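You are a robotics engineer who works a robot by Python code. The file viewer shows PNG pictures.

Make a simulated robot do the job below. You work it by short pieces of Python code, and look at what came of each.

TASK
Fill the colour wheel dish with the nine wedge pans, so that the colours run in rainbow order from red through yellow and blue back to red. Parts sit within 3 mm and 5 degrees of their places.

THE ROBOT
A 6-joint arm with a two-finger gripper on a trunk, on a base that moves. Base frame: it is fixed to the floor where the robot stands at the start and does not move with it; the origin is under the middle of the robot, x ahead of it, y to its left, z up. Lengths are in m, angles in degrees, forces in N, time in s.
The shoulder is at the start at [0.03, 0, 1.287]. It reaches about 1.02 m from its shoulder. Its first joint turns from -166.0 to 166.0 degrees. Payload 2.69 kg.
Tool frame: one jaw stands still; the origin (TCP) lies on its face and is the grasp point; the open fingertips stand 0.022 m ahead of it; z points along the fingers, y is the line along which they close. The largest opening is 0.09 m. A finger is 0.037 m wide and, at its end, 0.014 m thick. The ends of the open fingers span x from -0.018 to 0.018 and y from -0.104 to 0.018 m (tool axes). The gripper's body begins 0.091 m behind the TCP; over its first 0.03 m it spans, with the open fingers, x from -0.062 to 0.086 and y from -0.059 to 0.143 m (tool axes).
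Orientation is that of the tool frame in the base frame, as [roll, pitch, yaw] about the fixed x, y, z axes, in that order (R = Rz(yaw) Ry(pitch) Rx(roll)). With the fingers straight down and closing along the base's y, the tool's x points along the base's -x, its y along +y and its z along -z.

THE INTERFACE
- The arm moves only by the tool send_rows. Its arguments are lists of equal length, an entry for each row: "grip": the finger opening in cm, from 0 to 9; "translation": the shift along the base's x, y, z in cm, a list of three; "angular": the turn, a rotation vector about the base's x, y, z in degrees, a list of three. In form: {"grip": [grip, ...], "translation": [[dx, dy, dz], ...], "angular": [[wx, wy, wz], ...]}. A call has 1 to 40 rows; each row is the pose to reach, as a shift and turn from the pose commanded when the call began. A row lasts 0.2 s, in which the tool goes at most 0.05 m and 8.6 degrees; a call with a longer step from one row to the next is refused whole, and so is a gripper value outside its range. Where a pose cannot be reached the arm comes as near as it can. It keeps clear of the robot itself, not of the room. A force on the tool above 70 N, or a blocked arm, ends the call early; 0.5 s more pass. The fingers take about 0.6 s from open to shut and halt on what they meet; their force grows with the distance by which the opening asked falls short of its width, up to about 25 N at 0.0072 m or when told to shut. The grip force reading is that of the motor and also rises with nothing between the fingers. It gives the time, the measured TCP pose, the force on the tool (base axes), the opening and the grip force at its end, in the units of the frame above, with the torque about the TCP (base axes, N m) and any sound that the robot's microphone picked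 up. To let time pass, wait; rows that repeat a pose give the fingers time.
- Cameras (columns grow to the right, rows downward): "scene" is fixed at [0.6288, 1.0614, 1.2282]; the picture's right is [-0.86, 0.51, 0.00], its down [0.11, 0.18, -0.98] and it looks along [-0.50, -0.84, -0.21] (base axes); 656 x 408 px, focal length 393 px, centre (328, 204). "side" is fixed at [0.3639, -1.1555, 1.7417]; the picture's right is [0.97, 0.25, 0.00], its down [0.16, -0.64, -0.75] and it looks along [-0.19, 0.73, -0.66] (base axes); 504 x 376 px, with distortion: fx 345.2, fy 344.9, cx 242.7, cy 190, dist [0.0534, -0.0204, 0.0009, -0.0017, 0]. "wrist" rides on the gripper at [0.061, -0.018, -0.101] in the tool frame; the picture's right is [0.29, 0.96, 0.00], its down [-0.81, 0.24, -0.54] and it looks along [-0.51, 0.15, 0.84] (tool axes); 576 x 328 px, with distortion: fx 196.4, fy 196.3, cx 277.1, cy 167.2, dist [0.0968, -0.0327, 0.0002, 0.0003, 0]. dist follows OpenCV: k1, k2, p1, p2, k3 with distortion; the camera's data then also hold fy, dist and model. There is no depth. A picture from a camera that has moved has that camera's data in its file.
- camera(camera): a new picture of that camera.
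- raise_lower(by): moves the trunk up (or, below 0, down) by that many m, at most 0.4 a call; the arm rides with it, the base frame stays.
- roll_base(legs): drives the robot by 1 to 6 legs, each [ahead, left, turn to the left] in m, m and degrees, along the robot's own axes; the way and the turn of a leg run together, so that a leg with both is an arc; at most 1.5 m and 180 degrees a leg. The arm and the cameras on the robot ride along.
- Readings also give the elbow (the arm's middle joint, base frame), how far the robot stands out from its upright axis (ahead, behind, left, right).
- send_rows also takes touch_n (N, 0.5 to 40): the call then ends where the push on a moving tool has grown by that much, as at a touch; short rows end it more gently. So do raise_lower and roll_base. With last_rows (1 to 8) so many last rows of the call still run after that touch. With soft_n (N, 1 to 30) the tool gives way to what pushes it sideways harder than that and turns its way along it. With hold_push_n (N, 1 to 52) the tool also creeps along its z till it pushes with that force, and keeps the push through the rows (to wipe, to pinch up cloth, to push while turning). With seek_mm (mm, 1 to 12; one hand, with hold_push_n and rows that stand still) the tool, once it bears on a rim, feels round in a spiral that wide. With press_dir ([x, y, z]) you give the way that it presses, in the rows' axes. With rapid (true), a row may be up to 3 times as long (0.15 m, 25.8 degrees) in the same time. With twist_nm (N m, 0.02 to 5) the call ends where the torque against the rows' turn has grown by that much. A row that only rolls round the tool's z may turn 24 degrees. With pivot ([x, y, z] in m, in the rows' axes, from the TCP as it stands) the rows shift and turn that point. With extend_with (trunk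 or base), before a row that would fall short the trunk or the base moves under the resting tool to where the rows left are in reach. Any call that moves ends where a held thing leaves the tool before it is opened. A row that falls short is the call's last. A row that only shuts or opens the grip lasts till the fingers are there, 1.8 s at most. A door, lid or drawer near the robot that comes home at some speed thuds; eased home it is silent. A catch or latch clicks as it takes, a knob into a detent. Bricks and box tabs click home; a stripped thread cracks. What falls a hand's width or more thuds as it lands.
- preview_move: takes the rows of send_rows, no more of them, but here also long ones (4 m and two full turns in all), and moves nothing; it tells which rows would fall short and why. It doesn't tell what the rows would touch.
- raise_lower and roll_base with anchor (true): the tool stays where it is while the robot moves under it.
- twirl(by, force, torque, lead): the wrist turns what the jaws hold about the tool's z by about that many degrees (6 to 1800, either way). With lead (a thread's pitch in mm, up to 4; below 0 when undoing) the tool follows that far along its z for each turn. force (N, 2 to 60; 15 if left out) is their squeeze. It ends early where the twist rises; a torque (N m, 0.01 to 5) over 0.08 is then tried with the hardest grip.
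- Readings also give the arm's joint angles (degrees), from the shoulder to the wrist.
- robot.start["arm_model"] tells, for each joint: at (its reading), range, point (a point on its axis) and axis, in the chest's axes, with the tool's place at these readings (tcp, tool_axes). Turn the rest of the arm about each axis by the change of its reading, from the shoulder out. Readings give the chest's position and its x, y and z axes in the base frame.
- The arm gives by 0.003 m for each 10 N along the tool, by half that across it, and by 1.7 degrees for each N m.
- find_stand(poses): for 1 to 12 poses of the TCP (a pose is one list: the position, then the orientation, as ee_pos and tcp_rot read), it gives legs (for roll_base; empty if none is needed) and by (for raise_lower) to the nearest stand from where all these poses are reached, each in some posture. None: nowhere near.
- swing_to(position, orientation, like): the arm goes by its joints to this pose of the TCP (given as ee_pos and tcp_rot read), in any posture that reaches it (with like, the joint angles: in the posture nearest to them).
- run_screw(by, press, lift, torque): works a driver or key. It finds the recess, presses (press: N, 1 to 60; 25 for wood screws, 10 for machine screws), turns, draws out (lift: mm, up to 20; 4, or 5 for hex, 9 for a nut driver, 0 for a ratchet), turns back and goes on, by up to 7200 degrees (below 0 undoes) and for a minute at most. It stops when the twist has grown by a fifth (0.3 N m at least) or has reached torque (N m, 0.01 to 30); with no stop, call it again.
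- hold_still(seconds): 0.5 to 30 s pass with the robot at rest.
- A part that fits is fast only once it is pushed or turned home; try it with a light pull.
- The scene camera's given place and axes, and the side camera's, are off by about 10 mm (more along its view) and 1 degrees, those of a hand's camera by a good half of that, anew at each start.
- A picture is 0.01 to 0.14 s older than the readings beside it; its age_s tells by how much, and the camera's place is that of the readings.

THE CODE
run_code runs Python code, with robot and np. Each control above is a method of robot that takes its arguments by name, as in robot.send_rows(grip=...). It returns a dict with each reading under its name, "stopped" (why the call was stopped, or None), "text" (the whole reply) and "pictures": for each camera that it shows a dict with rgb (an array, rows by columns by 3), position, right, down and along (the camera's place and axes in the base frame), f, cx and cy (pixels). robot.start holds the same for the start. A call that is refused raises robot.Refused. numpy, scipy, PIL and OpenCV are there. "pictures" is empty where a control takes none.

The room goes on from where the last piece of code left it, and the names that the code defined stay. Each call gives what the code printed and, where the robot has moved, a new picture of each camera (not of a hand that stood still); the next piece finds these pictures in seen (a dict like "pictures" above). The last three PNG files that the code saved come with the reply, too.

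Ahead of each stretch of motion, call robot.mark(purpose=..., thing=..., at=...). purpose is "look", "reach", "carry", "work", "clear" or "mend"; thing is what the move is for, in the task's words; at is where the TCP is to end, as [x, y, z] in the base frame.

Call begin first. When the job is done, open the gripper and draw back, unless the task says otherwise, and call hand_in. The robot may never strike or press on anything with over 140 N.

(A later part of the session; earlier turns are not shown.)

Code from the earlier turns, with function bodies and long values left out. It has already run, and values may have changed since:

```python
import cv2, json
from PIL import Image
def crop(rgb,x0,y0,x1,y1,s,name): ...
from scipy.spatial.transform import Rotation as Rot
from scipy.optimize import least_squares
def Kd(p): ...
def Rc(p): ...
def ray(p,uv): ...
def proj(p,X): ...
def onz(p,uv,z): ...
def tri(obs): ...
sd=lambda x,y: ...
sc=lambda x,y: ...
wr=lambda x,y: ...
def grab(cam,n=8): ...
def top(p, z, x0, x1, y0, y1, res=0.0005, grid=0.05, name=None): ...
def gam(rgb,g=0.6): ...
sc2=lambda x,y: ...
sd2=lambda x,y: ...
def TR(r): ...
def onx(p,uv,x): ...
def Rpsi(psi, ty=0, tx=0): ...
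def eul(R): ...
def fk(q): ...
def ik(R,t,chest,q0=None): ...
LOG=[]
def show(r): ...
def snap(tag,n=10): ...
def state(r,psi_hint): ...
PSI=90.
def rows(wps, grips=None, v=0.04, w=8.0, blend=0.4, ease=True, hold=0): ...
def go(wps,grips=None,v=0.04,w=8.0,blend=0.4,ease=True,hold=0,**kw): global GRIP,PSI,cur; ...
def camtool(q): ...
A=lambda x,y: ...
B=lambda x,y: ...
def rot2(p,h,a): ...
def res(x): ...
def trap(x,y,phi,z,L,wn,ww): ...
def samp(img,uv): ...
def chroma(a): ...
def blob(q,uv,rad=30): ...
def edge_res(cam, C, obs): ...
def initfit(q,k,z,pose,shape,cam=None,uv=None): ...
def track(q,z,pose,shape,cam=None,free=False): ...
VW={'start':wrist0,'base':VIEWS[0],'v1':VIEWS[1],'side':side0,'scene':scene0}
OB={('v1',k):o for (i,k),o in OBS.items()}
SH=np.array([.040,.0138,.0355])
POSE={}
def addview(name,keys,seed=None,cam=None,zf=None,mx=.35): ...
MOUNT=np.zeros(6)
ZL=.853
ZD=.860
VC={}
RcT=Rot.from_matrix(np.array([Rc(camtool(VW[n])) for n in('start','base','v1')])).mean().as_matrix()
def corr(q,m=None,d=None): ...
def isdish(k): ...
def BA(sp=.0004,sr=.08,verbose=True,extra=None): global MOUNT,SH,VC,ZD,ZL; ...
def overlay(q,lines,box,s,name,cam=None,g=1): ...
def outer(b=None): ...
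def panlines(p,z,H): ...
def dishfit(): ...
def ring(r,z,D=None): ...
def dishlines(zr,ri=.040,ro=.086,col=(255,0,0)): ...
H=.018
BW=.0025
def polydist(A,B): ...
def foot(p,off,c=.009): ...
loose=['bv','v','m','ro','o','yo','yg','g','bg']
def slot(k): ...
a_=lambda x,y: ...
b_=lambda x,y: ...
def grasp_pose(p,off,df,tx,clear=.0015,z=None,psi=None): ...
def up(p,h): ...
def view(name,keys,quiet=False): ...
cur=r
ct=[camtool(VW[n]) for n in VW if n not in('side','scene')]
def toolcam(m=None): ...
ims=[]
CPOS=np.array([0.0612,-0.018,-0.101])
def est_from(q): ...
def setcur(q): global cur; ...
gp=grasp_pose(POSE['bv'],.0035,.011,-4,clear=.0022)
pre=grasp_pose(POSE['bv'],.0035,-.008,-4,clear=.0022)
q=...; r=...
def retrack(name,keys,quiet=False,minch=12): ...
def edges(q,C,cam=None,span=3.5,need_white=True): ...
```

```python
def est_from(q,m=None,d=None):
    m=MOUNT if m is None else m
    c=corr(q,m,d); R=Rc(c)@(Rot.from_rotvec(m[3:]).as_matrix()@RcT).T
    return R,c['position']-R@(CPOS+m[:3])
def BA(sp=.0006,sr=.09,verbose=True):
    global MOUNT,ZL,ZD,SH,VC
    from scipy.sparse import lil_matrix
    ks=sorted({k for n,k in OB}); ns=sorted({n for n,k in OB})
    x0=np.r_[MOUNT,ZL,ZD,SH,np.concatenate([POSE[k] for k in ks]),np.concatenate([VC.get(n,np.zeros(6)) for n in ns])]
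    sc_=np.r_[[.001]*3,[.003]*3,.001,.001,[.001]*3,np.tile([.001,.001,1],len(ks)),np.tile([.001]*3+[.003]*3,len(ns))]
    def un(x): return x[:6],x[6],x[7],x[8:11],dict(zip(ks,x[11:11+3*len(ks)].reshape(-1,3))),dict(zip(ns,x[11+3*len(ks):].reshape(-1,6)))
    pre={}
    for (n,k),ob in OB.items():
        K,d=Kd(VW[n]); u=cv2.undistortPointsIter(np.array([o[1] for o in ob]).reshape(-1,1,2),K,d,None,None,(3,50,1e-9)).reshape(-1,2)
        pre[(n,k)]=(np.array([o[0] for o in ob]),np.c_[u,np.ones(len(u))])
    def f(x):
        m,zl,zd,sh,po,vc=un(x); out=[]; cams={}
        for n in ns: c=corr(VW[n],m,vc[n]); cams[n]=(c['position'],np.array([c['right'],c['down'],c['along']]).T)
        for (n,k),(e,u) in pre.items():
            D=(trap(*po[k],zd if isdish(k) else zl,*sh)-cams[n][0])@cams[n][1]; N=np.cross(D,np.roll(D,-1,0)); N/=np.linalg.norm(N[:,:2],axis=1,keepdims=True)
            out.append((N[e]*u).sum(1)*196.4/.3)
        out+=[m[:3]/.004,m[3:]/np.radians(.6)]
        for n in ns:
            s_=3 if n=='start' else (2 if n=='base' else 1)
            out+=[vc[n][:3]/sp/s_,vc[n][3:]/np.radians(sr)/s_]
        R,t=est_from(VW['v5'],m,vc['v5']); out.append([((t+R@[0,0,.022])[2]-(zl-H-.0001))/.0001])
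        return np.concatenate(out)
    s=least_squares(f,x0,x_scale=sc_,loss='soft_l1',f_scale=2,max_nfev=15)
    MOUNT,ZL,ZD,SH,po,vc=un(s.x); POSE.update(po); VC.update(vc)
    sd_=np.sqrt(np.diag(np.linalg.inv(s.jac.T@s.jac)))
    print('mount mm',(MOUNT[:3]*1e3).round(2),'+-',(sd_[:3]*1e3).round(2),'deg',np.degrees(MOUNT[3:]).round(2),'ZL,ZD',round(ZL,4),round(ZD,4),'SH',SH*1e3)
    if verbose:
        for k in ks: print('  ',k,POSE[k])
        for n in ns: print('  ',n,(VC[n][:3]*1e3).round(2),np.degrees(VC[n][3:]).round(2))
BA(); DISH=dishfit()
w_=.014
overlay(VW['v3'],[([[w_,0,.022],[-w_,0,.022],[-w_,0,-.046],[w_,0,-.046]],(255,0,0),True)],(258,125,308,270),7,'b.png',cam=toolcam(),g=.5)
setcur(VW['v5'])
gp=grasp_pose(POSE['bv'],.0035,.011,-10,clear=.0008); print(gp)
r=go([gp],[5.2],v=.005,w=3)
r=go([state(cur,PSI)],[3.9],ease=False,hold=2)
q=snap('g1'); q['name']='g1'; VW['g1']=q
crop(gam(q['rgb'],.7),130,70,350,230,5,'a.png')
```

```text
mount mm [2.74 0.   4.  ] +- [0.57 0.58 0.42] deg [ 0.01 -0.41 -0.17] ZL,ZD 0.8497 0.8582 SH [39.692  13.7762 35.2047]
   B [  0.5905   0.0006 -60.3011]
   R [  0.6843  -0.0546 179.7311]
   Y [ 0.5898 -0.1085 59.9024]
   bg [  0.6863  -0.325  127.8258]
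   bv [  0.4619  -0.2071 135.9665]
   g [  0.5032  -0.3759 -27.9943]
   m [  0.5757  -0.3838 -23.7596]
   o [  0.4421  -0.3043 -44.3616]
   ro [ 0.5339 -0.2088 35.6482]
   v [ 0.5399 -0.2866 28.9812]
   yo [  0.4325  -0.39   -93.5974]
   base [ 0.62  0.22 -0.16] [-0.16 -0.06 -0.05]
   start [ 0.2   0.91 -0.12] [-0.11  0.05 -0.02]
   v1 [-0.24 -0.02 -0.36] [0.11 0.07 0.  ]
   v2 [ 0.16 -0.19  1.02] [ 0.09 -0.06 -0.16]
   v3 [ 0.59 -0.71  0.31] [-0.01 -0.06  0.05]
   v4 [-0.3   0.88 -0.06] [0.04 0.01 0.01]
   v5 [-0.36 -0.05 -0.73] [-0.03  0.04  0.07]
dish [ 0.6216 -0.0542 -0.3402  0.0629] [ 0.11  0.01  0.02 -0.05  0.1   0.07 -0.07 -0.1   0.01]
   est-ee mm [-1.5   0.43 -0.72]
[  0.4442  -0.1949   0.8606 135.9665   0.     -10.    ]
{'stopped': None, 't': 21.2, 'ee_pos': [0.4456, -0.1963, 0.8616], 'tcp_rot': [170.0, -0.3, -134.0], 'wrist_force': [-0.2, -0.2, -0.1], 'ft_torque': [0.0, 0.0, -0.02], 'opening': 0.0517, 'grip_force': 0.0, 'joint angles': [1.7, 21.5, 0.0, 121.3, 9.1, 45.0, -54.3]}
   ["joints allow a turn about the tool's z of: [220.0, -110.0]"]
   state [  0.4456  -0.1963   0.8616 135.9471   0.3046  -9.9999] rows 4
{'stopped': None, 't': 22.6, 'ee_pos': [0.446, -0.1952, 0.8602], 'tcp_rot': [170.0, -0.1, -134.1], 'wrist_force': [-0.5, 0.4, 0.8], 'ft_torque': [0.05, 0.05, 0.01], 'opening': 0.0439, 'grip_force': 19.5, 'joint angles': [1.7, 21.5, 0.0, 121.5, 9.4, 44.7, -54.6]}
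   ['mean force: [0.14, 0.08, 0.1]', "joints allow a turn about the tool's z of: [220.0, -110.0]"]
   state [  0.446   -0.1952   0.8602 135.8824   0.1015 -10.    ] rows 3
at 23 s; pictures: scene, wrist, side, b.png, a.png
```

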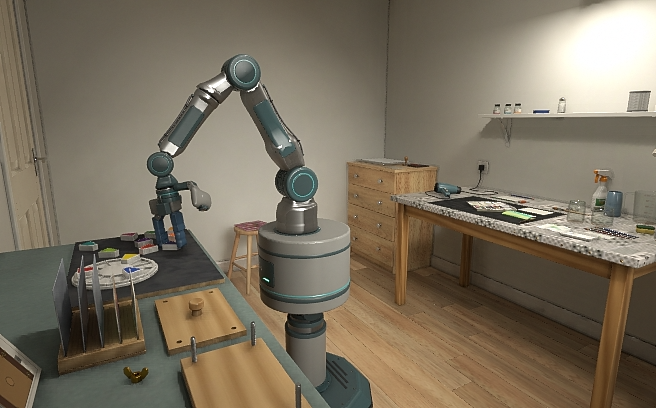

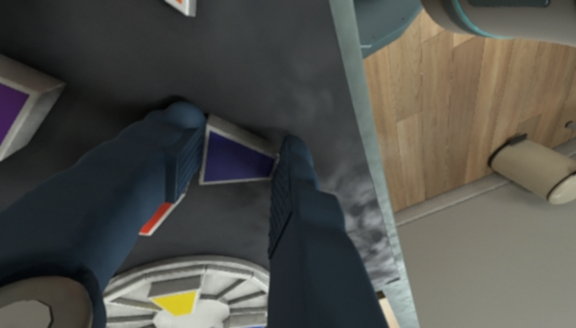

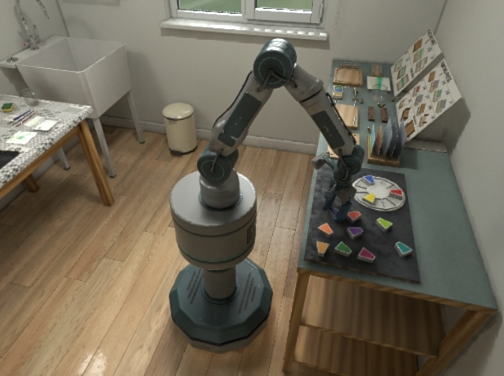

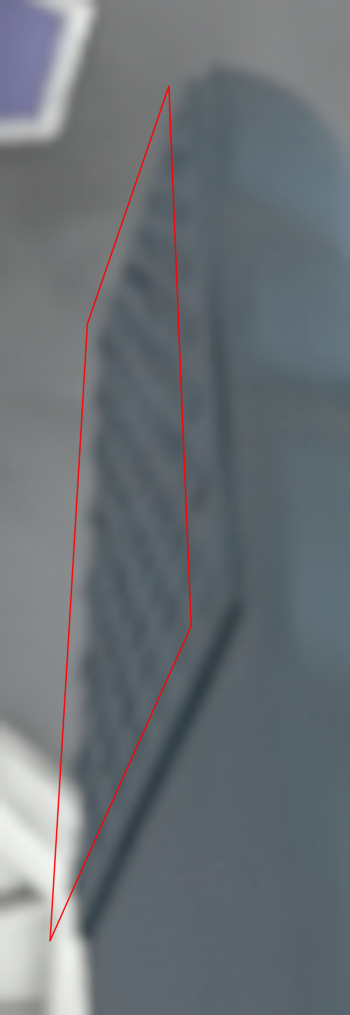

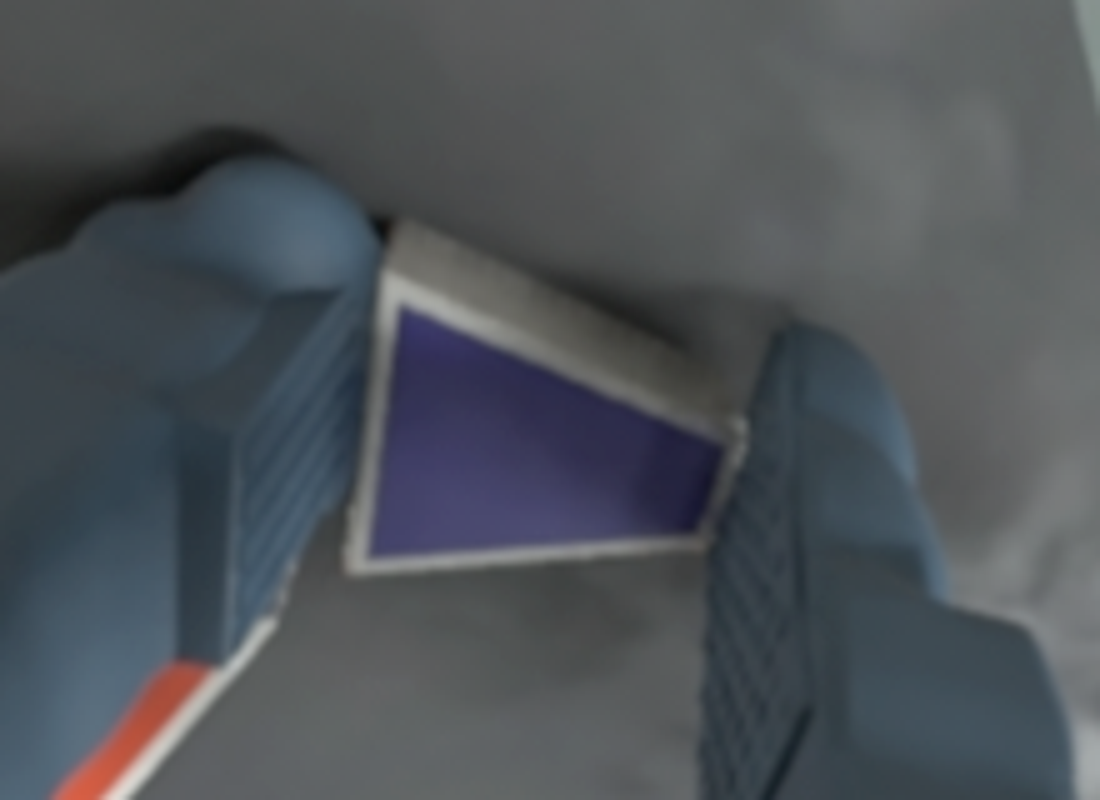

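```python
LOCAL=lambda:trap(0,0,0,0,*SH)
def inhand(q,Rp,tp,srot=1.0,verbose=True):
    # pose of the pan's top centre in the tool frame; prior Rp,tp
    tc=toolcam(); x=np.zeros(6)
    for it in range(4):
        P=lambda x:LOCAL()@(Rp@Rot.from_rotvec(x[3:]).as_matrix()).T+tp+x[:3]
        ob=edges(q,P(x),tc)
        s=least_squares(lambda x:np.r_[edge_res(tc,P(x),ob)/.2,x[:3]/.003,x[3:5]/np.radians(srot),x[5]/np.radians(5)],x,x_scale=[.001]*3+[.02]*3,loss='soft_l1'); x=s.x
    R,t=Rp@Rot.from_rotvec(x[3:]).as_matrix(),tp+x[:3]
    if verbose: print('   in hand: shift mm',(x[:3]*1e3).round(2),'turn',np.degrees(x[3:]).round(2),'n',len(ob),sorted({o[0] for o in ob}),'rms',(np.sqrt(np.mean(s.fun[:len(ob)]**2))*.2).round(2),'inner top edge',((t+R@[outer()[0]/2,0,0])*1e3).round(1))
    return R,t
def Rz(a): return Rot.from_euler('z',a,degrees=True).as_matrix()
def locate(name,keys,sp=.0006,sr=.09,free=()):
    # camera pose of one view from known pans
    q=VW[name]; d=np.zeros(6); VC[name]=d
    for it in range(2):
        retrack(name,keys,quiet=True)
        ks=[k for k in keys if (name,k) in OB and k not in free]
        def f(d):
            c=corr(q,None,d); return np.concatenate([edge_res(c,trap(*POSE[k],ZD if isdish(k) else ZL,*SH),OB[(name,k)])/.3 for k in ks]+[d[:3]/sp,d[3:]/np.radians(sr)])
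        s=least_squares(f,d,x_scale=[.001]*3+[.003]*3,loss='soft_l1',f_scale=2); d=s.x; VC[name]=d
    print('   located by',[(k,len(OB[(name,k)])) for k in ks],(d[:3]*1e3).round(2),np.degrees(d[3:]).round(2),'rms',(np.sqrt(np.mean(s.fun**2))*.3).round(2))
def look(name,keys,**kw):
    q=snap(name); q['name']=name; VW[name]=q; locate(name,keys,**kw); setcur(q); return q
def place_pose(k,HAND,h,dr=0,dt=0,psi_hint=None,flat=True):
    # tool pose that puts the held pan h over its seat
    s=slot(k); Rw=Rz(s[2]); tw=np.r_[s[:2],ZD+h]+Rw@[-dr,dt,0]
    R=Rw@HAND[0].T; t=tw-R@HAND[1]
    hint=(s[2] if psi_hint is None else psi_hint)
    return state(dict(ee_pos=t,tcp_rot=eul(R)),hint)
locate('g1',['Y','v']); setcur(VW['g1'])
R,t=TR(cur); HAND=inhand(VW['g1'],R.T@Rz(POSE['bv'][2]),R.T@(np.r_[POSE['bv'][:2],ZL]-t))
print('   pan world',R@HAND[1]+t,Rot.from_matrix(R@HAND[0]).as_euler('xyz',degrees=True))
HAND=inhand(VW['g1'],R.T@Rz(POSE['bv'][2]),R.T@(np.r_[POSE['bv'][:2],ZL]-t),srot=.2)
pp=place_pose('bv',HAND,.014); print(pp)
s0=state(cur,PSI)
w1=up(s0,.05); w2=up(pp,.03)
print(robot.preview_move(**rows([w1,w2,pp]))['text'])
```

```text
located by [('Y', 37)] [ 0.22  0.55 -0.66] [-0.05  0.08  0.02] rms 0.17
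   est-ee mm [-1.35  0.19 -0.34]
   in hand: shift mm [-0.05  1.21 -0.43] turn [-0.2   0.09  0.08] n 19 [1, 2, 3] rms 0.05 inner top edge [-3.3  1.   9.8]
   pan world [ 0.4611 -0.2063  0.8504] [ -0.2039   0.0903 136.0426]
   in hand: shift mm [ 0.03  1.24 -0.55] turn [-0.01  0.01  0.08] n 19 [1, 2, 3] rms 0.05 inner top edge [-3.3  1.   9.7]
[  0.6251  -0.011    0.8816 269.5886   0.0986  -9.9407]
every row is in reach
at 23 s; pictures: scene, wrist, side
```

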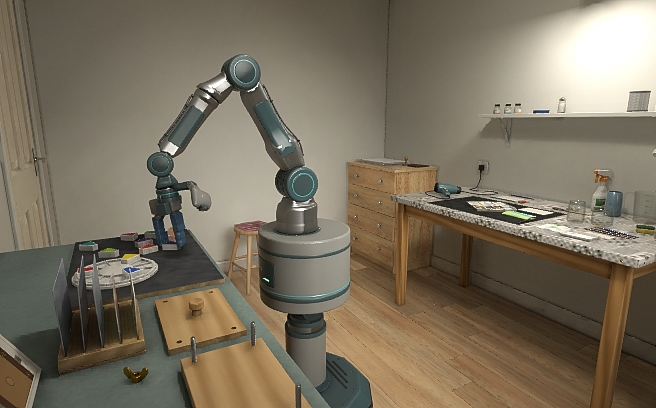

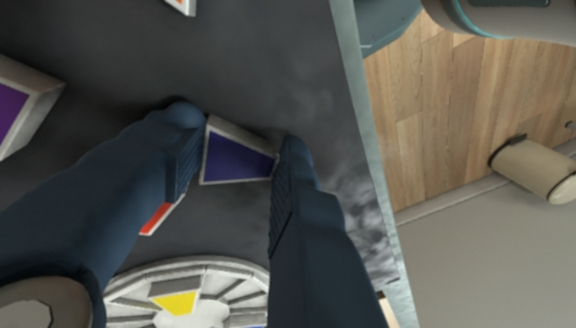

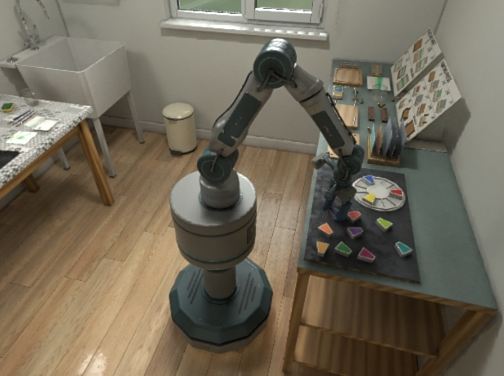

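```python
def inhand(q,Rp,tp,srot=0.5,verbose=True):
    tc=toolcam(); x=np.zeros(6)
    for it in range(4):
        P=lambda x:LOCAL()@(Rp@Rot.from_rotvec(x[3:]).as_matrix()).T+tp+x[:3]
        ob=edges(q,P(x),tc,need_white=False)
        s=least_squares(lambda x:np.r_[edge_res(tc,P(x),ob)/.2,x[:3]/.003,x[3:5]/np.radians(srot),x[5]/np.radians(5)],x,x_scale=[.001]*3+[.02]*3,loss='soft_l1'); x=s.x
    R,t=Rp@Rot.from_rotvec(x[3:]).as_matrix(),tp+x[:3]
    if verbose: print('   in hand: shift mm',(x[:3]*1e3).round(2),'turn',np.degrees(x[3:]).round(2),'n',len(ob),sorted({o[0] for o in ob}),'rms',(np.sqrt(np.mean(s.fun[:len(ob)]**2))*.2).round(2),'inner top edge',((t+R@[outer()[0]/2,0,0])*1e3).round(1))
    return R,t
HAND=inhand(VW['g1'],R.T@Rz(POSE['bv'][2]),R.T@(np.r_[POSE['bv'][:2],ZL]-t),srot=.2)
def panerr(k,HAND):
    R,t=TR(cur); s=slot(k); Rw=Rz(s[2]); Rp=R@HAND[0]; tp=R@HAND[1]+t
    b=tp-Rp@[0,0,H]; e=Rw.T@(b-np.r_[s[:2],ZD-H])
    print('   pan bottom vs seat: inward %.2f sideways %.2f up %.2f mm; roll,pitch,yaw'%tuple(e*1e3),Rot.from_matrix(Rw.T@Rp).as_euler('xyz',degrees=True).round(2)); return e
pp=place_pose('bv',HAND,.014); w2=up(pp,.03)
robot.mark(purpose='carry',thing='blue-violet wedge pan',at=[float(x) for x in up(pp,-.014)[:3]])
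r=go([w1,w2,pp])
ONMAT=[k for k in loose if k!='bv']; INDISH=list('RYB')
q=look('h1',INDISH+[k for k in ONMAT if k!='yg'],sp=.001)
HAND=inhand(q,*HAND); panerr('bv',HAND)
ZR=lambda:ZD-.0135
overlay(q,dishlines(ZR(),.0395,.086),(100,40,460,300),3,'a.png');
```

```text
in hand: shift mm [ 0.15  1.27 -0.68] turn [-0.04  0.05  0.38] n 32 [0, 1, 2, 3] rms 0.17 inner top edge [-3.   1.   9.6]
{'stopped': None, 't': 27.5, 'ee_pos': [0.6263, -0.01, 0.8812], 'tcp_rot': [169.9, -0.2, -0.6], 'wrist_force': [-0.3, -0.6, 0.7], 'ft_torque': [-0.03, 0.02, 0.0], 'opening': 0.0439, 'grip_force': 19.1, 'joint angles': [-22.0, 41.9, 0.0, 80.1, -10.5, 62.0, -151.8]}
   ["joints allow a turn about the tool's z of: [320.0, -20.0]"]
   state [  0.6263  -0.01     0.8812 269.3644   0.2031 -10.0999] rows 20
   located by [('R', 43), ('Y', 37), ('v', 24), ('m', 29), ('ro', 19), ('o', 22), ('yo', 15), ('g', 28)] [-1.46 -1.14 -0.09] [0.27 0.25 0.1 ] rms 0.25
   est-ee mm [-2.64  0.33  0.92]
   in hand: shift mm [ 0.18 -0.31 -0.66] turn [-1.43 -1.58  0.44] n 41 [0, 1, 2, 3] rms 0.24 inner top edge [-2.6  0.8  8.3]
   pan bottom vs seat: inward -1.39 sideways -1.52 up 15.35 mm; roll,pitch,yaw [-1.58 -1.29  0.54]
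at 27 s; pictures: scene, wrist, side, a.png
```

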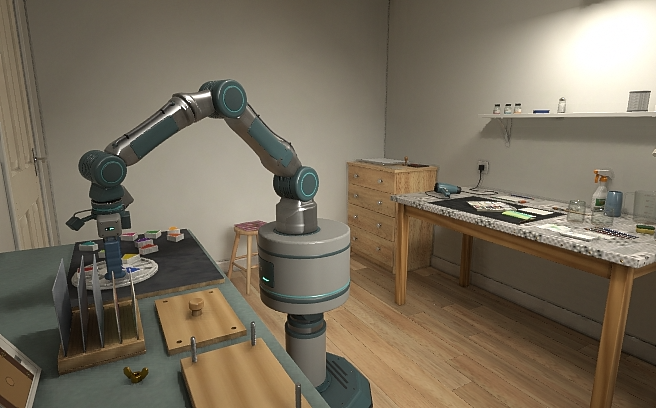

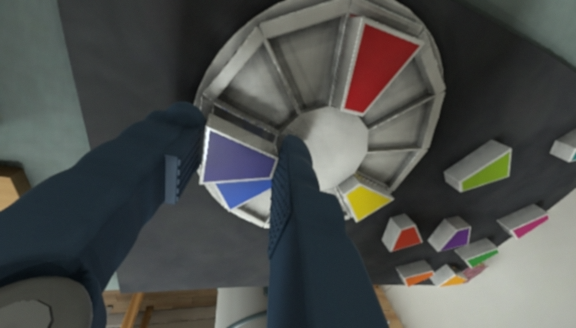

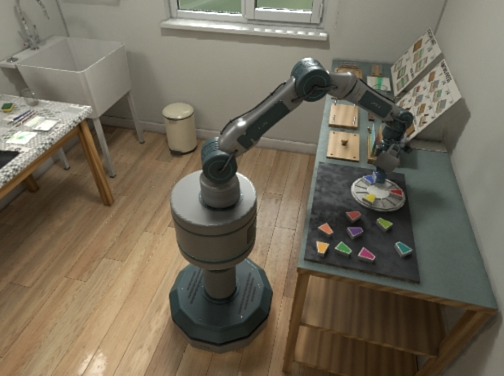

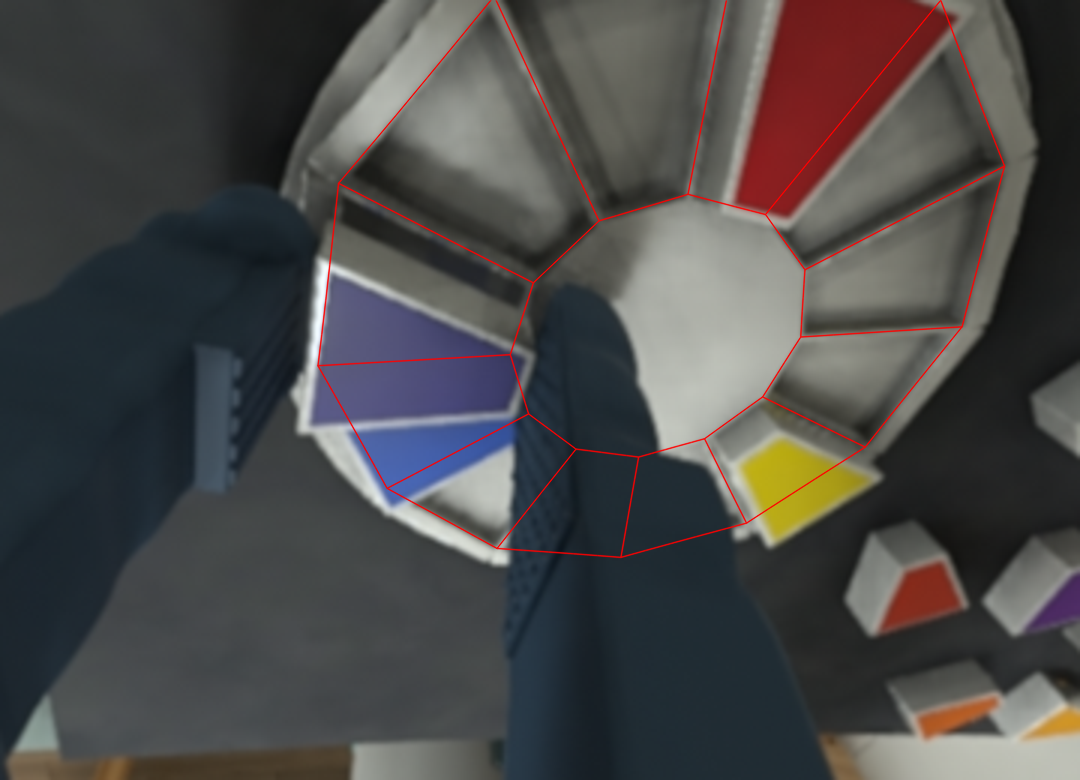

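```python
def showedges(q,HAND,name,box=(190,105,300,200),s=9):
    tc=toolcam(); C=LOCAL()@HAND[0].T+HAND[1]; O=trap(0,0,0,0,*outer()); 
    im=overlay(q,[(O@HAND[0].T+HAND[1],(255,0,0),True),((O-[0,0,H])@HAND[0].T+HAND[1],(0,200,0),True)],box,s,None,cam=tc,g=.8)
    ob=edges(q,C,tc,need_white=False)
    for e,p in ob: cv2.circle(im,tuple(int(x) for x in (p-box[:2]+.5)*s),2,(255,255,0),-1)
    if name: Image.fromarray(im).save(name)
    rs=edge_res(tc,C,ob); print([ (e,rs[[o[0]==e for o in ob]].round(1)) for e in range(4)])
    return im
R,t=est_from(VW['g1']); H0=inhand(VW['g1'],R.T@Rz(POSE['bv'][2]),R.T@(np.r_[POSE['bv'][:2],ZL]-t),srot=.2)
showedges(VW['g1'],H0,'a.png'); showedges(VW['h1'],H0,'b.png')
yg=initfit(q,'yg',ZL,POSE['yg'],SH,cam=corr(q),uv=np.array([488.,172])); print(yg); POSE['yg']=yg; retrack('h1',['yg'])
BA(); DISH=dishfit()
```

```text
in hand: shift mm [ 0.15  1.27 -0.68] turn [-0.04  0.05  0.38] n 32 [0, 1, 2, 3] rms 0.17 inner top edge [-3.   1.   9.6]
[(0, array([ 0.2,  0.1,  0. ,  0.2, -0.1, -0.4, -0.1])), (1, array([ 0.1,  0. , -0. , -0.1, -0.1])), (2, array([-0. , -0.1, -0.1, -0.1, -0. , -0. ,  0. ,  0.1,  0.1,  0.1])), (3, array([ 0. , -0.1, -0.1,  0.1,  0.1,  0.1,  0.1, -0. , -0.1, -0.7]))]
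[(0, array([0.1, 0.1, 0.1, 0.1, 0.1, 0.1, 0.3])), (1, array([-1.2, -0.8, -1. , -0.8, -0.5, -0.5, -0.4, -1. , -0.5, -0.4,  0.1])), (2, array([-0.4, -0.4, -0.4, -0.4, -0.3, -0.5, -1.3, -0.9, -1.1, -0.9, -0.7, -0.8])), (3, array([-0.1,  0.1,  0. , -0. ,  0. ,  0.1,  0.2,  0.1,  0. ,  0.3,  0.3,  0.3]))]
[  0.6331  -0.2246 140.8189]
   h1 yg d mm/deg [-0.22  0.35 -0.3 ] 31 4 0.17 
mount mm [1.81 0.66 3.82] +- [0.53 0.5  0.38] deg [ 0.07 -0.36 -0.14] ZL,ZD 0.85 0.8585 SH [39.7988 13.7953 35.3257]
   B [  0.591    0.0011 -60.4252]
   R [  0.6843  -0.0542 179.7695]
   Y [ 0.5904 -0.1079 59.888 ]
   bg [  0.6864  -0.3243 127.703 ]
   bv [  0.4622  -0.2064 135.9314]
   g [  0.5032  -0.3756 -27.9444]
   m [  0.5755  -0.383  -23.5488]
   o [  0.4423  -0.3038 -44.3333]
   ro [ 0.5344 -0.2081 35.5653]
   v [ 0.5402 -0.286  28.9425]
   yg [  0.633   -0.2235 140.4776]
   yo [  0.4326  -0.3897 -93.598 ]
   base [ 0.04 -0.02 -0.12] [-0.08 -0.09 -0.01]
   g1 [ 0.39  0.42 -0.63] [-0.04  0.06  0.  ]
   h1 [-0.42 -0.4  -0.76] [0.15 0.31 0.1 ]
   start [-0.51  0.4  -0.43] [-0.   -0.01  0.01]
   v1 [-0.35  0.85  0.07] [ 0.1   0.16 -0.02]
   v2 [ 0.4  -0.18  1.38] [ 0.09 -0.   -0.2 ]
   v3 [ 0.75 -1.    0.57] [0.02 0.   0.02]
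   v4 [-0.28  0.6   0.2 ] [ 0.04  0.01 -0.02]
   v5 [-0.36 -0.36 -0.44] [-0.03  0.05  0.04]
dish [ 0.6219 -0.0537 -0.4111  0.0627] [ 0.25  0.11  0.05 -0.2   0.16  0.09 -0.05 -0.27 -0.  ]
at 27 s; pictures: a.png, b.png
```

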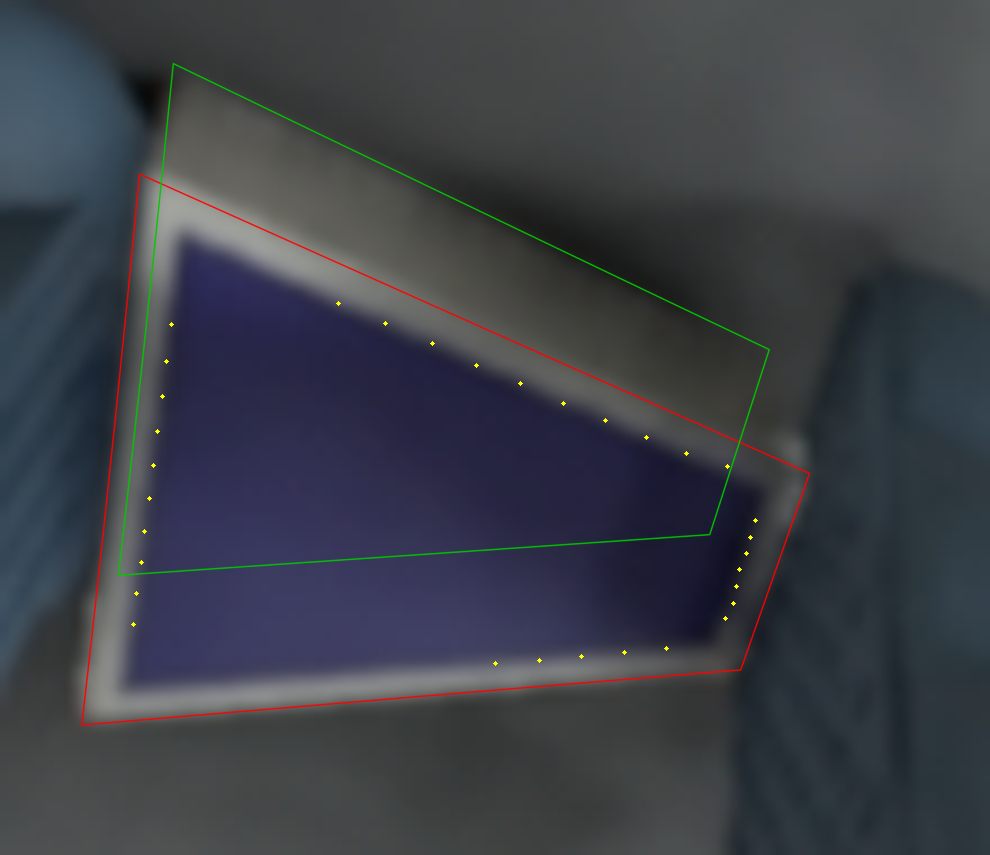

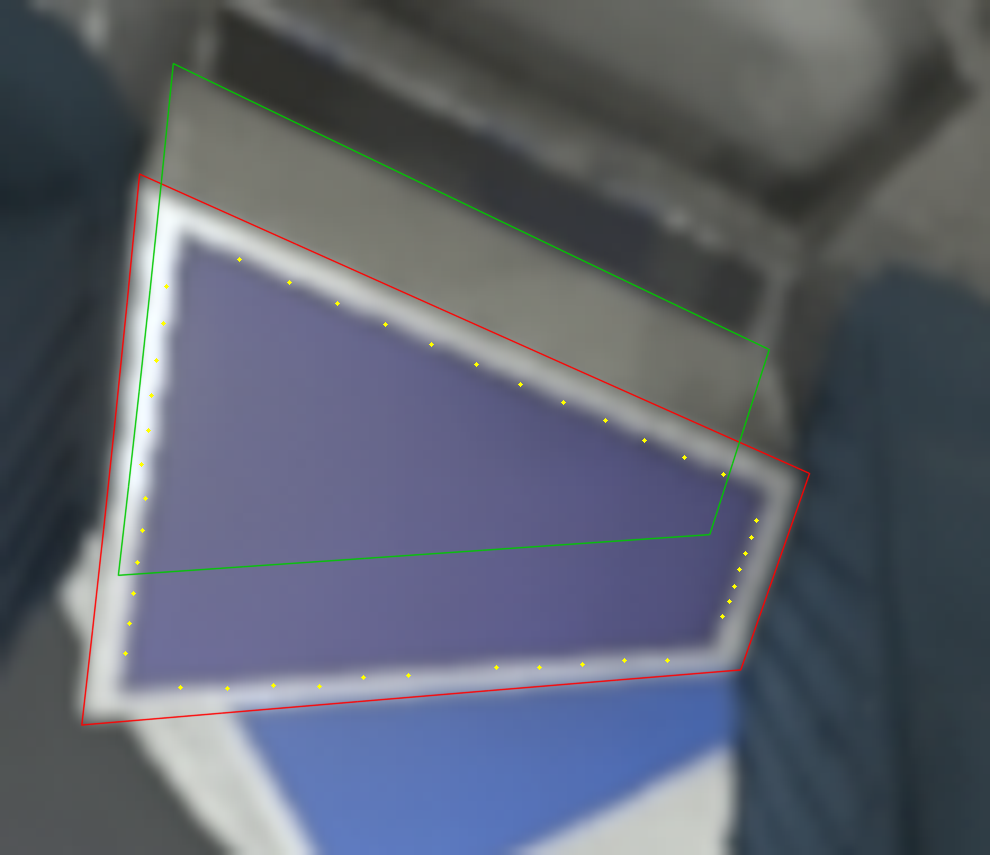

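```python
LW=np.array([.299,.587,.114])
HUE={}
for k in list(POSE):
    for n in('v1','h1','start'):
        if (n,k) in OB:
            c=chroma(samp(VW[n]['f32'],proj(corr(VW[n]),np.r_[POSE[k][:2],ZD if isdish(k) else ZL]))[0]); HUE[k]=c/np.linalg.norm(c); break
FM=np.zeros((328,576),np.uint8); cv2.fillPoly(FM,[np.array([(286,135),(294,134),(306,143),(314,165),(320,188),(338,196),(347,232),(390,328),(266,328),(269,200),(272,172)])],1)
def edges2(q,C,cam,hue,mask=None,span=3.,luma=True):
    img=q['f32']; H_,W=img.shape[:2]; P=proj(cam,C); ctr=P.mean(0); out=[]; nrm=C.mean(0)
    for e in range(4):
        a,b=C[e],C[(e+1)%4]; ln=np.linalg.norm(P[e]-P[(e+1)%4]); m=min(.35,3/max(ln,1e-3)+.05)
        o3=(a+b)/2-nrm; d3=(b-a)/np.linalg.norm(b-a); o3-=d3*(o3@d3); o3/=np.linalg.norm(o3)
        for t in np.linspace(m,1-m,max(2,min(12,int(ln/2.5)))):
            X=a+(b-a)*t; p,p2,p3=proj(cam,[X,a+(b-a)*(t+.01),X+o3*BW]); d=(p2-p)/np.linalg.norm(p2-p); n=np.array([-d[1],d[0]])
            if n@(p-ctr)<0: n=-n
            bw=abs((p3-p)@n)
            if not(6<p[0]<W-7 and 6<p[1]<H_-7): continue
            if mask is not None and any(mask[int(round(x[1])),int(round(x[0]))] for x in(p-2.5*n,p,p+min(bw,2.5)*n)): continue
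            s=np.arange(-span,span+2.01,.2); rgb=samp(img,p+s[:,None]*n); ci=rgb[:4].mean(0); c=chroma(ci); cn=np.linalg.norm(c)
            if cn<8 or c@hue/cn<.93: continue
            al=chroma(rgb)@c/(c@c); k=np.where((al[:-1]>=.5)&(al[1:]<.5))[0]
            if len(k)<1: continue
            k=k[0]; s0=s[k]+.2*(al[k]-.5)/(al[k]-al[k+1])
            if abs(s0)>span-.3: continue
            o=samp(img,p+(s0+np.array([.7,1.2,1.7]))[:,None]*n)
            if o.min(1).max()<ci.min()+20: continue
            if luma and bw>2.2:
                Y=rgb@LW; lo=Y[(s>s0-3)&(s<s0-1.8)]; lo=lo.mean() if len(lo) else Y[0]; w=(s>s0-.5)&(s<s0+bw*.6); kk=np.where(w)[0][np.argmax(Y[w])]; hi=Y[kk]
                if hi-lo>22:
                    mid=(hi+lo)/2; j=np.where((Y[:kk]<mid)&(Y[1:kk+1]>=mid))[0]
                    if len(j): j=j[-1]; s0=s[j]+.2*(mid-Y[j])/(Y[j+1]-Y[j])
            out.append((e,p+s0*n))
    return out
def mask_of(q):
    m=FM.copy()
    if q.get('hand') is not None:
        Hh=q['hand']; O=trap(0,0,0,0,*outer()); P=proj(toolcam(),np.r_[O,O-[0,0,H]]@Hh[0].T+Hh[1])
        cv2.fillConvexPoly(m,cv2.convexHull(P.round().astype(np.int32)),1)
    return m
def retrack(name,keys,quiet=True,mn=6):
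    q=VW[name]; cam=corr(q); mk=mask_of(q)
    for k in keys:
        z=ZD if isdish(k) else ZL; c=(np.r_[POSE[k][:2],z]-cam['position'])@Rc(cam)
        if c[2]<.03 or np.hypot(c[0],c[1])/c[2]>1.6: continue
        p=POSE[k].copy(); ob=[]
        for it in range(2):
            ob=edges2(q,trap(*p,z,*SH),cam,HUE[k.rstrip('*')],mk)
            if len(ob)<mn: break
            s=least_squares(lambda x:np.r_[edge_res(cam,trap(*x,z,*SH),ob),(x[:2]-POSE[k][:2])*100,(x[2]-POSE[k][2])*.1],p,x_scale=[.001,.001,2],loss='soft_l1',f_scale=.3); p=s.x
        if len(ob)<mn: OB.pop((name,k),None); continue
        rs=s.fun[:len(ob)]; ob=[o for o,r_ in zip(ob,rs) if abs(r_)<.7]
        if len(ob)<mn: OB.pop((name,k),None); continue
        OB[(name,k)]=ob
        if not quiet: print('  ',name,k,((p-POSE[k])*[1e3,1e3,1]).round(2),len(ob),sorted({o[0] for o in ob}),np.sqrt(np.mean(rs**2)).round(2))
def inhand(q,k,Rp,tp,srot=0.3,verbose=True):
    tc=toolcam(); x=np.zeros(6)
    for it in range(4):
        P=lambda x:LOCAL()@(Rp@Rot.from_rotvec(x[3:]).as_matrix()).T+tp+x[:3]
        ob=edges2(q,P(x),tc,HUE[k],span=3.5)
        s=least_squares(lambda x:np.r_[edge_res(tc,P(x),ob)/.25,x[:3]/.002,x[3:5]/np.radians(srot),x[5]/np.radians(5)],x,x_scale=[.001]*3+[.02]*3,loss='soft_l1'); x=s.x
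    R,t=Rp@Rot.from_rotvec(x[3:]).as_matrix(),tp+x[:3]
    if verbose: print('   in hand: shift mm',(x[:3]*1e3).round(2),'turn',np.degrees(x[3:]).round(2),'n',len(ob),sorted({o[0] for o in ob}),'rms',(np.sqrt(np.mean(s.fun[:len(ob)]**2))*.25).round(2),'inner top edge',((t+R@[outer()[0]/2,0,0])*1e3).round(1))
    return R,t
VW['h1']['hand']=H0; VW['g1']['hand']=H0
for rep in range(2):
    for n in('start','base','v1','v2','v3','v4','v5'): retrack(n,loose+list('RYB'),quiet=True)
    for n in('g1','h1'): retrack(n,ONMAT+list('RYB'),quiet=rep==0)
    BA(verbose=rep==1)
DISH=dishfit()
R,t=est_from(VW['g1']); H0=inhand(VW['g1'],'bv',R.T@Rz(POSE['bv'][2]),R.T@(np.r_[POSE['bv'][:2],ZL]-t),srot=.15)
print(R@H0[1]+t)
HAND=inhand(VW['h1'],'bv',*H0); setcur(VW['h1']); panerr('bv',HAND); panerr('bv',H0)
```

```text
mount mm [2.12 0.49 4.33] +- [0.46 0.46 0.29] deg [ 0.19 -0.43 -0.13] ZL,ZD 0.8497 0.858 SH [40.0446 13.8555 35.4882]
   g1 v [0.   0.02 0.09] 10 [2, 3] 0.03
   g1 ro [-0.22 -0.1   0.12] 12 [0, 3] 0.02
   g1 Y [0.   0.04 0.22] 37 [0, 1, 2, 3] 0.08
   h1 v [-0.44 -0.43 -0.29] 28 [0, 1, 2, 3] 0.15
   h1 m [0.21 0.15 0.42] 29 [0, 1, 2, 3] 0.1
   h1 ro [-0.24  0.1  -0.28] 23 [0, 1, 2, 3] 0.11
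   h1 o [-0.07  0.18  0.31] 23 [0, 1, 2, 3] 0.17
   h1 yo [ 0.59 -0.39  2.84] 18 [0, 1, 2, 3] 0.36
   h1 yg [-0.01 -0.   -0.  ] 36 [0, 1, 2, 3] 0.07
   h1 g [-0.01  0.03  0.28] 28 [0, 1, 2, 3] 0.11
   h1 R [-0.02  0.02 -0.02] 43 [0, 1, 2, 3] 0.15
   h1 Y [ 0.05  0.05 -0.22] 41 [0, 1, 2, 3] 0.12
   h1 B [ 0.09 -0.11 -0.2 ] 21 [1, 2] 0.11
mount mm [2.13 0.47 4.47] +- [0.46 0.46 0.28] deg [ 0.2  -0.43 -0.13] ZL,ZD 0.8496 0.8579 SH [40.0719 13.8438 35.4873]
   B [  0.5913   0.0004 -60.4705]
   R [  0.685   -0.0545 179.7268]
   Y [ 0.5907 -0.1084 59.9256]
   bg [  0.6863  -0.3246 127.3569]
   bv [  0.4624  -0.2069 136.1017]
   g [  0.5034  -0.3761 -28.4106]
   m [  0.5756  -0.384  -24.493 ]
   o [  0.4426  -0.3042 -44.4526]
   ro [ 0.5345 -0.2085 35.4148]
   v [ 0.5402 -0.2862 28.8817]
   yg [  0.633   -0.2242 140.4207]
   yo [  0.4328  -0.3901 -93.6243]
   base [ 0.11 -0.23 -0.09] [ 0.03 -0.06 -0.02]
   g1 [ 0.29  0.3  -0.3 ] [-0.16  0.08  0.02]
   h1 [-0.22 -0.32  0.22] [0.05 0.14 0.1 ]
   start [0.07 0.39 0.05] [ 0.1   0.1  -0.03]
   v1 [-0.41  0.51  0.02] [ 0.19  0.   -0.03]
   v2 [-0.08 -0.37  0.7 ] [ 0.15 -0.05 -0.22]
   v3 [ 0.81 -0.96  0.12] [0.07 0.   0.02]
   v4 [-0.06  0.77 -0.  ] [-0.01  0.01 -0.01]
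   v5 [-0.24  0.03 -0.77] [-0.18 -0.08  0.04]
dish [ 0.6223 -0.0542 -0.3195  0.0628] [ 0.09 -0.01  0.01 -0.04  0.08  0.07 -0.06 -0.08 -0.05]
   in hand: shift mm [ 0.37  1.25 -0.83] turn [-0.01  0.03  0.  ] n 41 [0, 1, 2, 3] rms 0.07 inner top edge [-3.6  1.3  9.8]
[ 0.4613 -0.2064  0.8506]
   in hand: shift mm [-0.21 -0.04  0.27] turn [-0.32  0.33 -0.32] n 42 [0, 1, 2, 3] rms 0.09 inner top edge [-3.9  1.2 10.2]
   est-ee mm [-1.24  0.8   1.24]
   pan bottom vs seat: inward -1.91 sideways -1.36 up 14.74 mm; roll,pitch,yaw [-0.4   0.29 -0.51]
   pan bottom vs seat: inward -1.80 sideways -1.05 up 15.01 mm; roll,pitch,yaw [-0.08 -0.03 -0.19]
at 27 s; pictures: none, as the robot has not moved
```

```python
def look(name,keys,hand=None,**kw):
    q=snap(name); q['name']=name; q['hand']=hand; VW[name]=q; locate(name,keys,**kw); setcur(q); return q
def blend_hand(A,B): return (Rot.from_matrix([A[0],B[0]]).mean().as_matrix(),(A[1]+B[1])/2)
HAND=blend_hand(HAND,H0)
pp=place_pose('bv',HAND,.007)
r=go([pp],v=.004,w=2)
q=look('h2',INDISH+ONMAT,HAND)
H2=inhand(q,'bv',*HAND); panerr('bv',HAND)
def heldlines(HAND):
    R,t=TR(cur); O=trap(0,0,0,0,*outer()); return [(((O-[0,0,H])@HAND[0].T+HAND[1])@R.T+t,(0,220,0),True)]
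overlay(q,dishlines(ZR(),.0395,.086)+heldlines(HAND),(175,30,375,220),5,'a.png',g=.8)
crop(gam(q['rgb'],.8),175,30,375,220,5,'b.png')
```

```text
{'stopped': None, 't': 28.6, 'ee_pos': [0.626, -0.012, 0.8758], 'tcp_rot': [170.0, -0.2, -0.8], 'wrist_force': [0.2, 0.2, -1.1], 'ft_torque': [-0.01, 0.0, 0.01], 'opening': 0.0439, 'grip_force': 19.6, 'joint angles': [-21.8, 42.3, 0.0, 80.5, -10.6, 61.1, -151.7]}
   ["joints allow a turn about the tool's z of: [320.0, -20.0]"]
   state [  0.626   -0.012    0.8758 269.1647   0.2031  -9.9999] rows 5
   located by [('R', 43), ('Y', 41), ('B', 23), ('v', 26), ('m', 29), ('ro', 22), ('o', 23), ('yo', 20), ('yg', 36), ('g', 29)] [0.33 0.57 0.63] [-0.11  0.03  0.02] rms 0.17
   est-ee mm [ 0.06  1.27 -0.53]
   in hand: shift mm [-0.1  -0.02  0.14] turn [-0.16  0.24 -0.18] n 43 [0, 1, 2, 3] rms 0.09 inner top edge [-3.9  1.2 10.3]
   pan bottom vs seat: inward -0.28 sideways -0.08 up 7.65 mm; roll,pitch,yaw [-0.09  0.   -0.52]
at 29 s; pictures: scene, wrist, side, a.png, b.png
```

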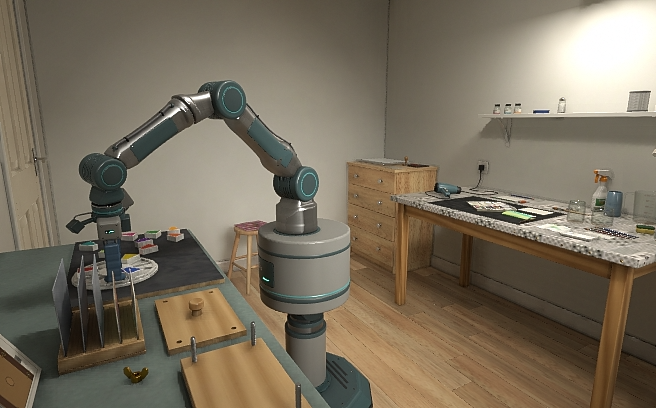

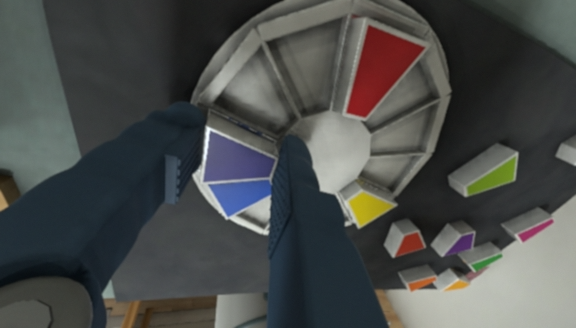

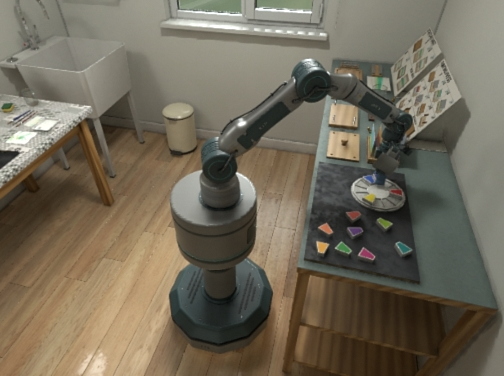

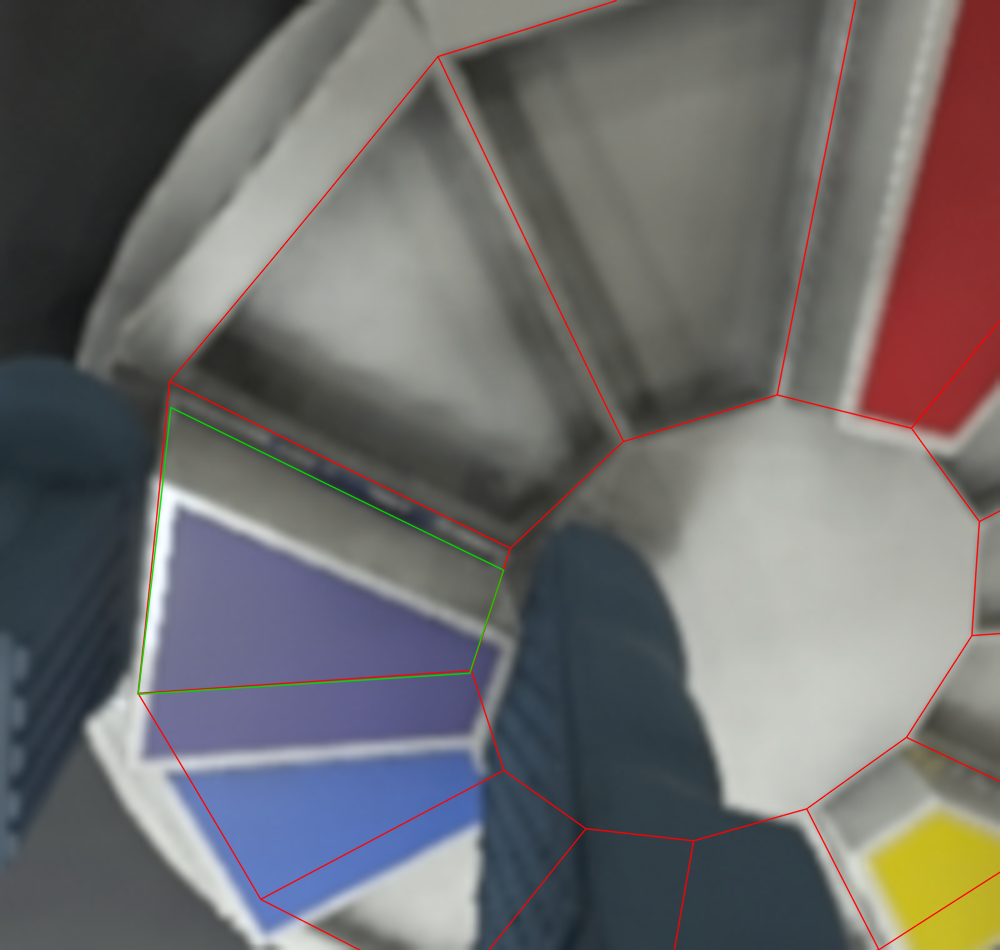

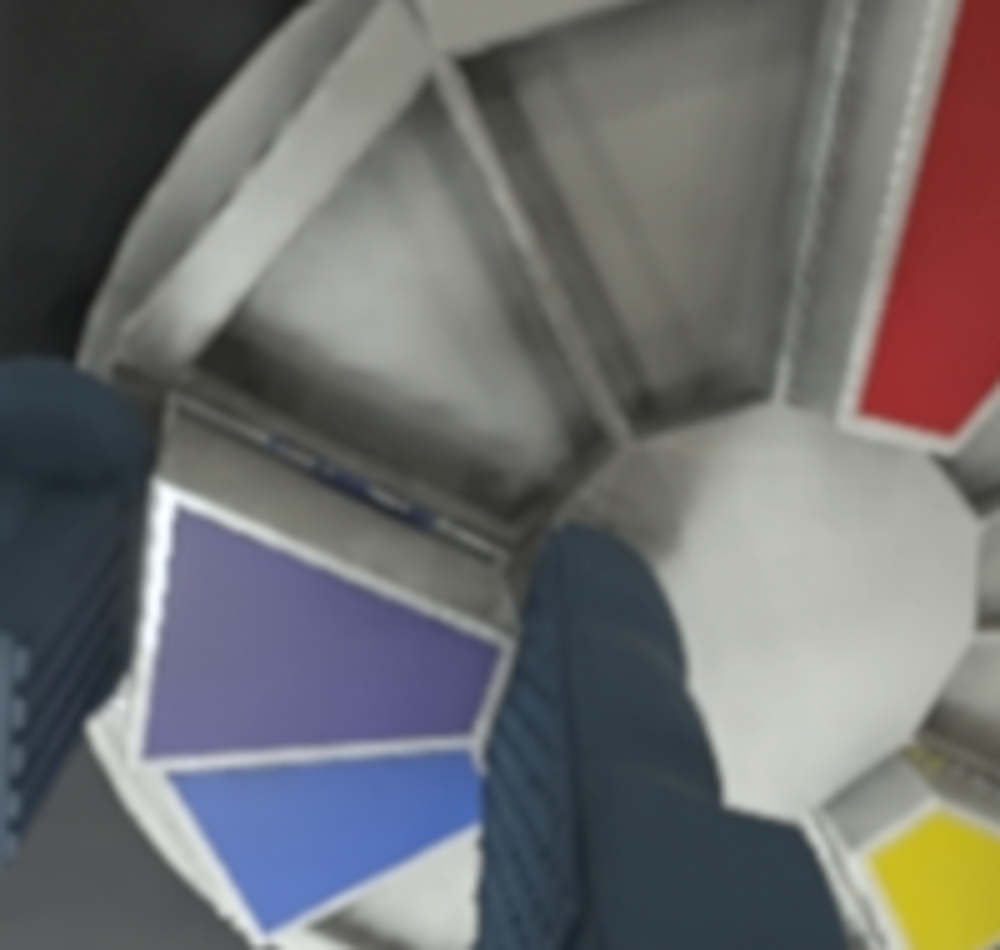

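```python
pp=place_pose('bv',HAND,-.002)
r=go([pp],v=.0012,w=1,ease=False,touch_n=2.5)
q=look('h3',INDISH+ONMAT,HAND)
H2=inhand(q,'bv',*HAND); panerr('bv',HAND); panerr('bv',H2)
R,t=TR(cur); print('tip over rib top mm',((t+R@[0,0,.022])[2]-ZR())*1e3)
crop(gam(q['rgb'],.8),175,30,375,220,5,'b.png')
```

```text
{'stopped': "stopped in row 4: the force on the tool changed by as much as was asked; the commanded pose now lies on the row's line, as far along as the tool got", 't': 29.9, 'ee_pos': [0.6277, -0.0122, 0.8727], 'tcp_rot': [169.9, -0.2, -0.2], 'wrist_force': [-0.5, 0.5, -0.4], 'ft_torque': [0.0, 0.0, 0.01], 'opening': 0.0439, 'grip_force': 19.2, 'joint angles': [-21.8, 42.7, 0.0, 80.2, -10.7, 61.1, -152.2]}
   ["joints allow a turn about the tool's z of: [320.0, -20.0]", "stopped in row 4: the force on the tool changed by as much as was asked; the commanded pose now lies on the row's line, as far along as the tool got"]
   state [  0.6277  -0.0122   0.8727 269.7644   0.2031 -10.0999] rows 9
   located by [('R', 43), ('Y', 41), ('B', 36), ('v', 26), ('m', 29), ('ro', 19), ('o', 23), ('yo', 19), ('yg', 36), ('g', 29)] [ 1.92  0.86 -0.59] [-0.02  0.03 -0.02] rms 0.17
   est-ee mm [-0.28  1.18 -0.22]
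   in hand: shift mm [-0.11 -0.03  0.18] turn [-0.08  0.2  -0.2 ] n 43 [0, 1, 2, 3] rms 0.08 inner top edge [-4.   1.2 10.3]
   pan bottom vs seat: inward 0.07 sideways 1.08 up 4.84 mm; roll,pitch,yaw [-0.17 -0.08 -0.02]
   pan bottom vs seat: inward 0.02 sideways 0.94 up 4.66 mm; roll,pitch,yaw [-0.25  0.12 -0.22]
tip over rib top mm 6.39113941401992
at 30 s; pictures: scene, wrist, side, b.png
```

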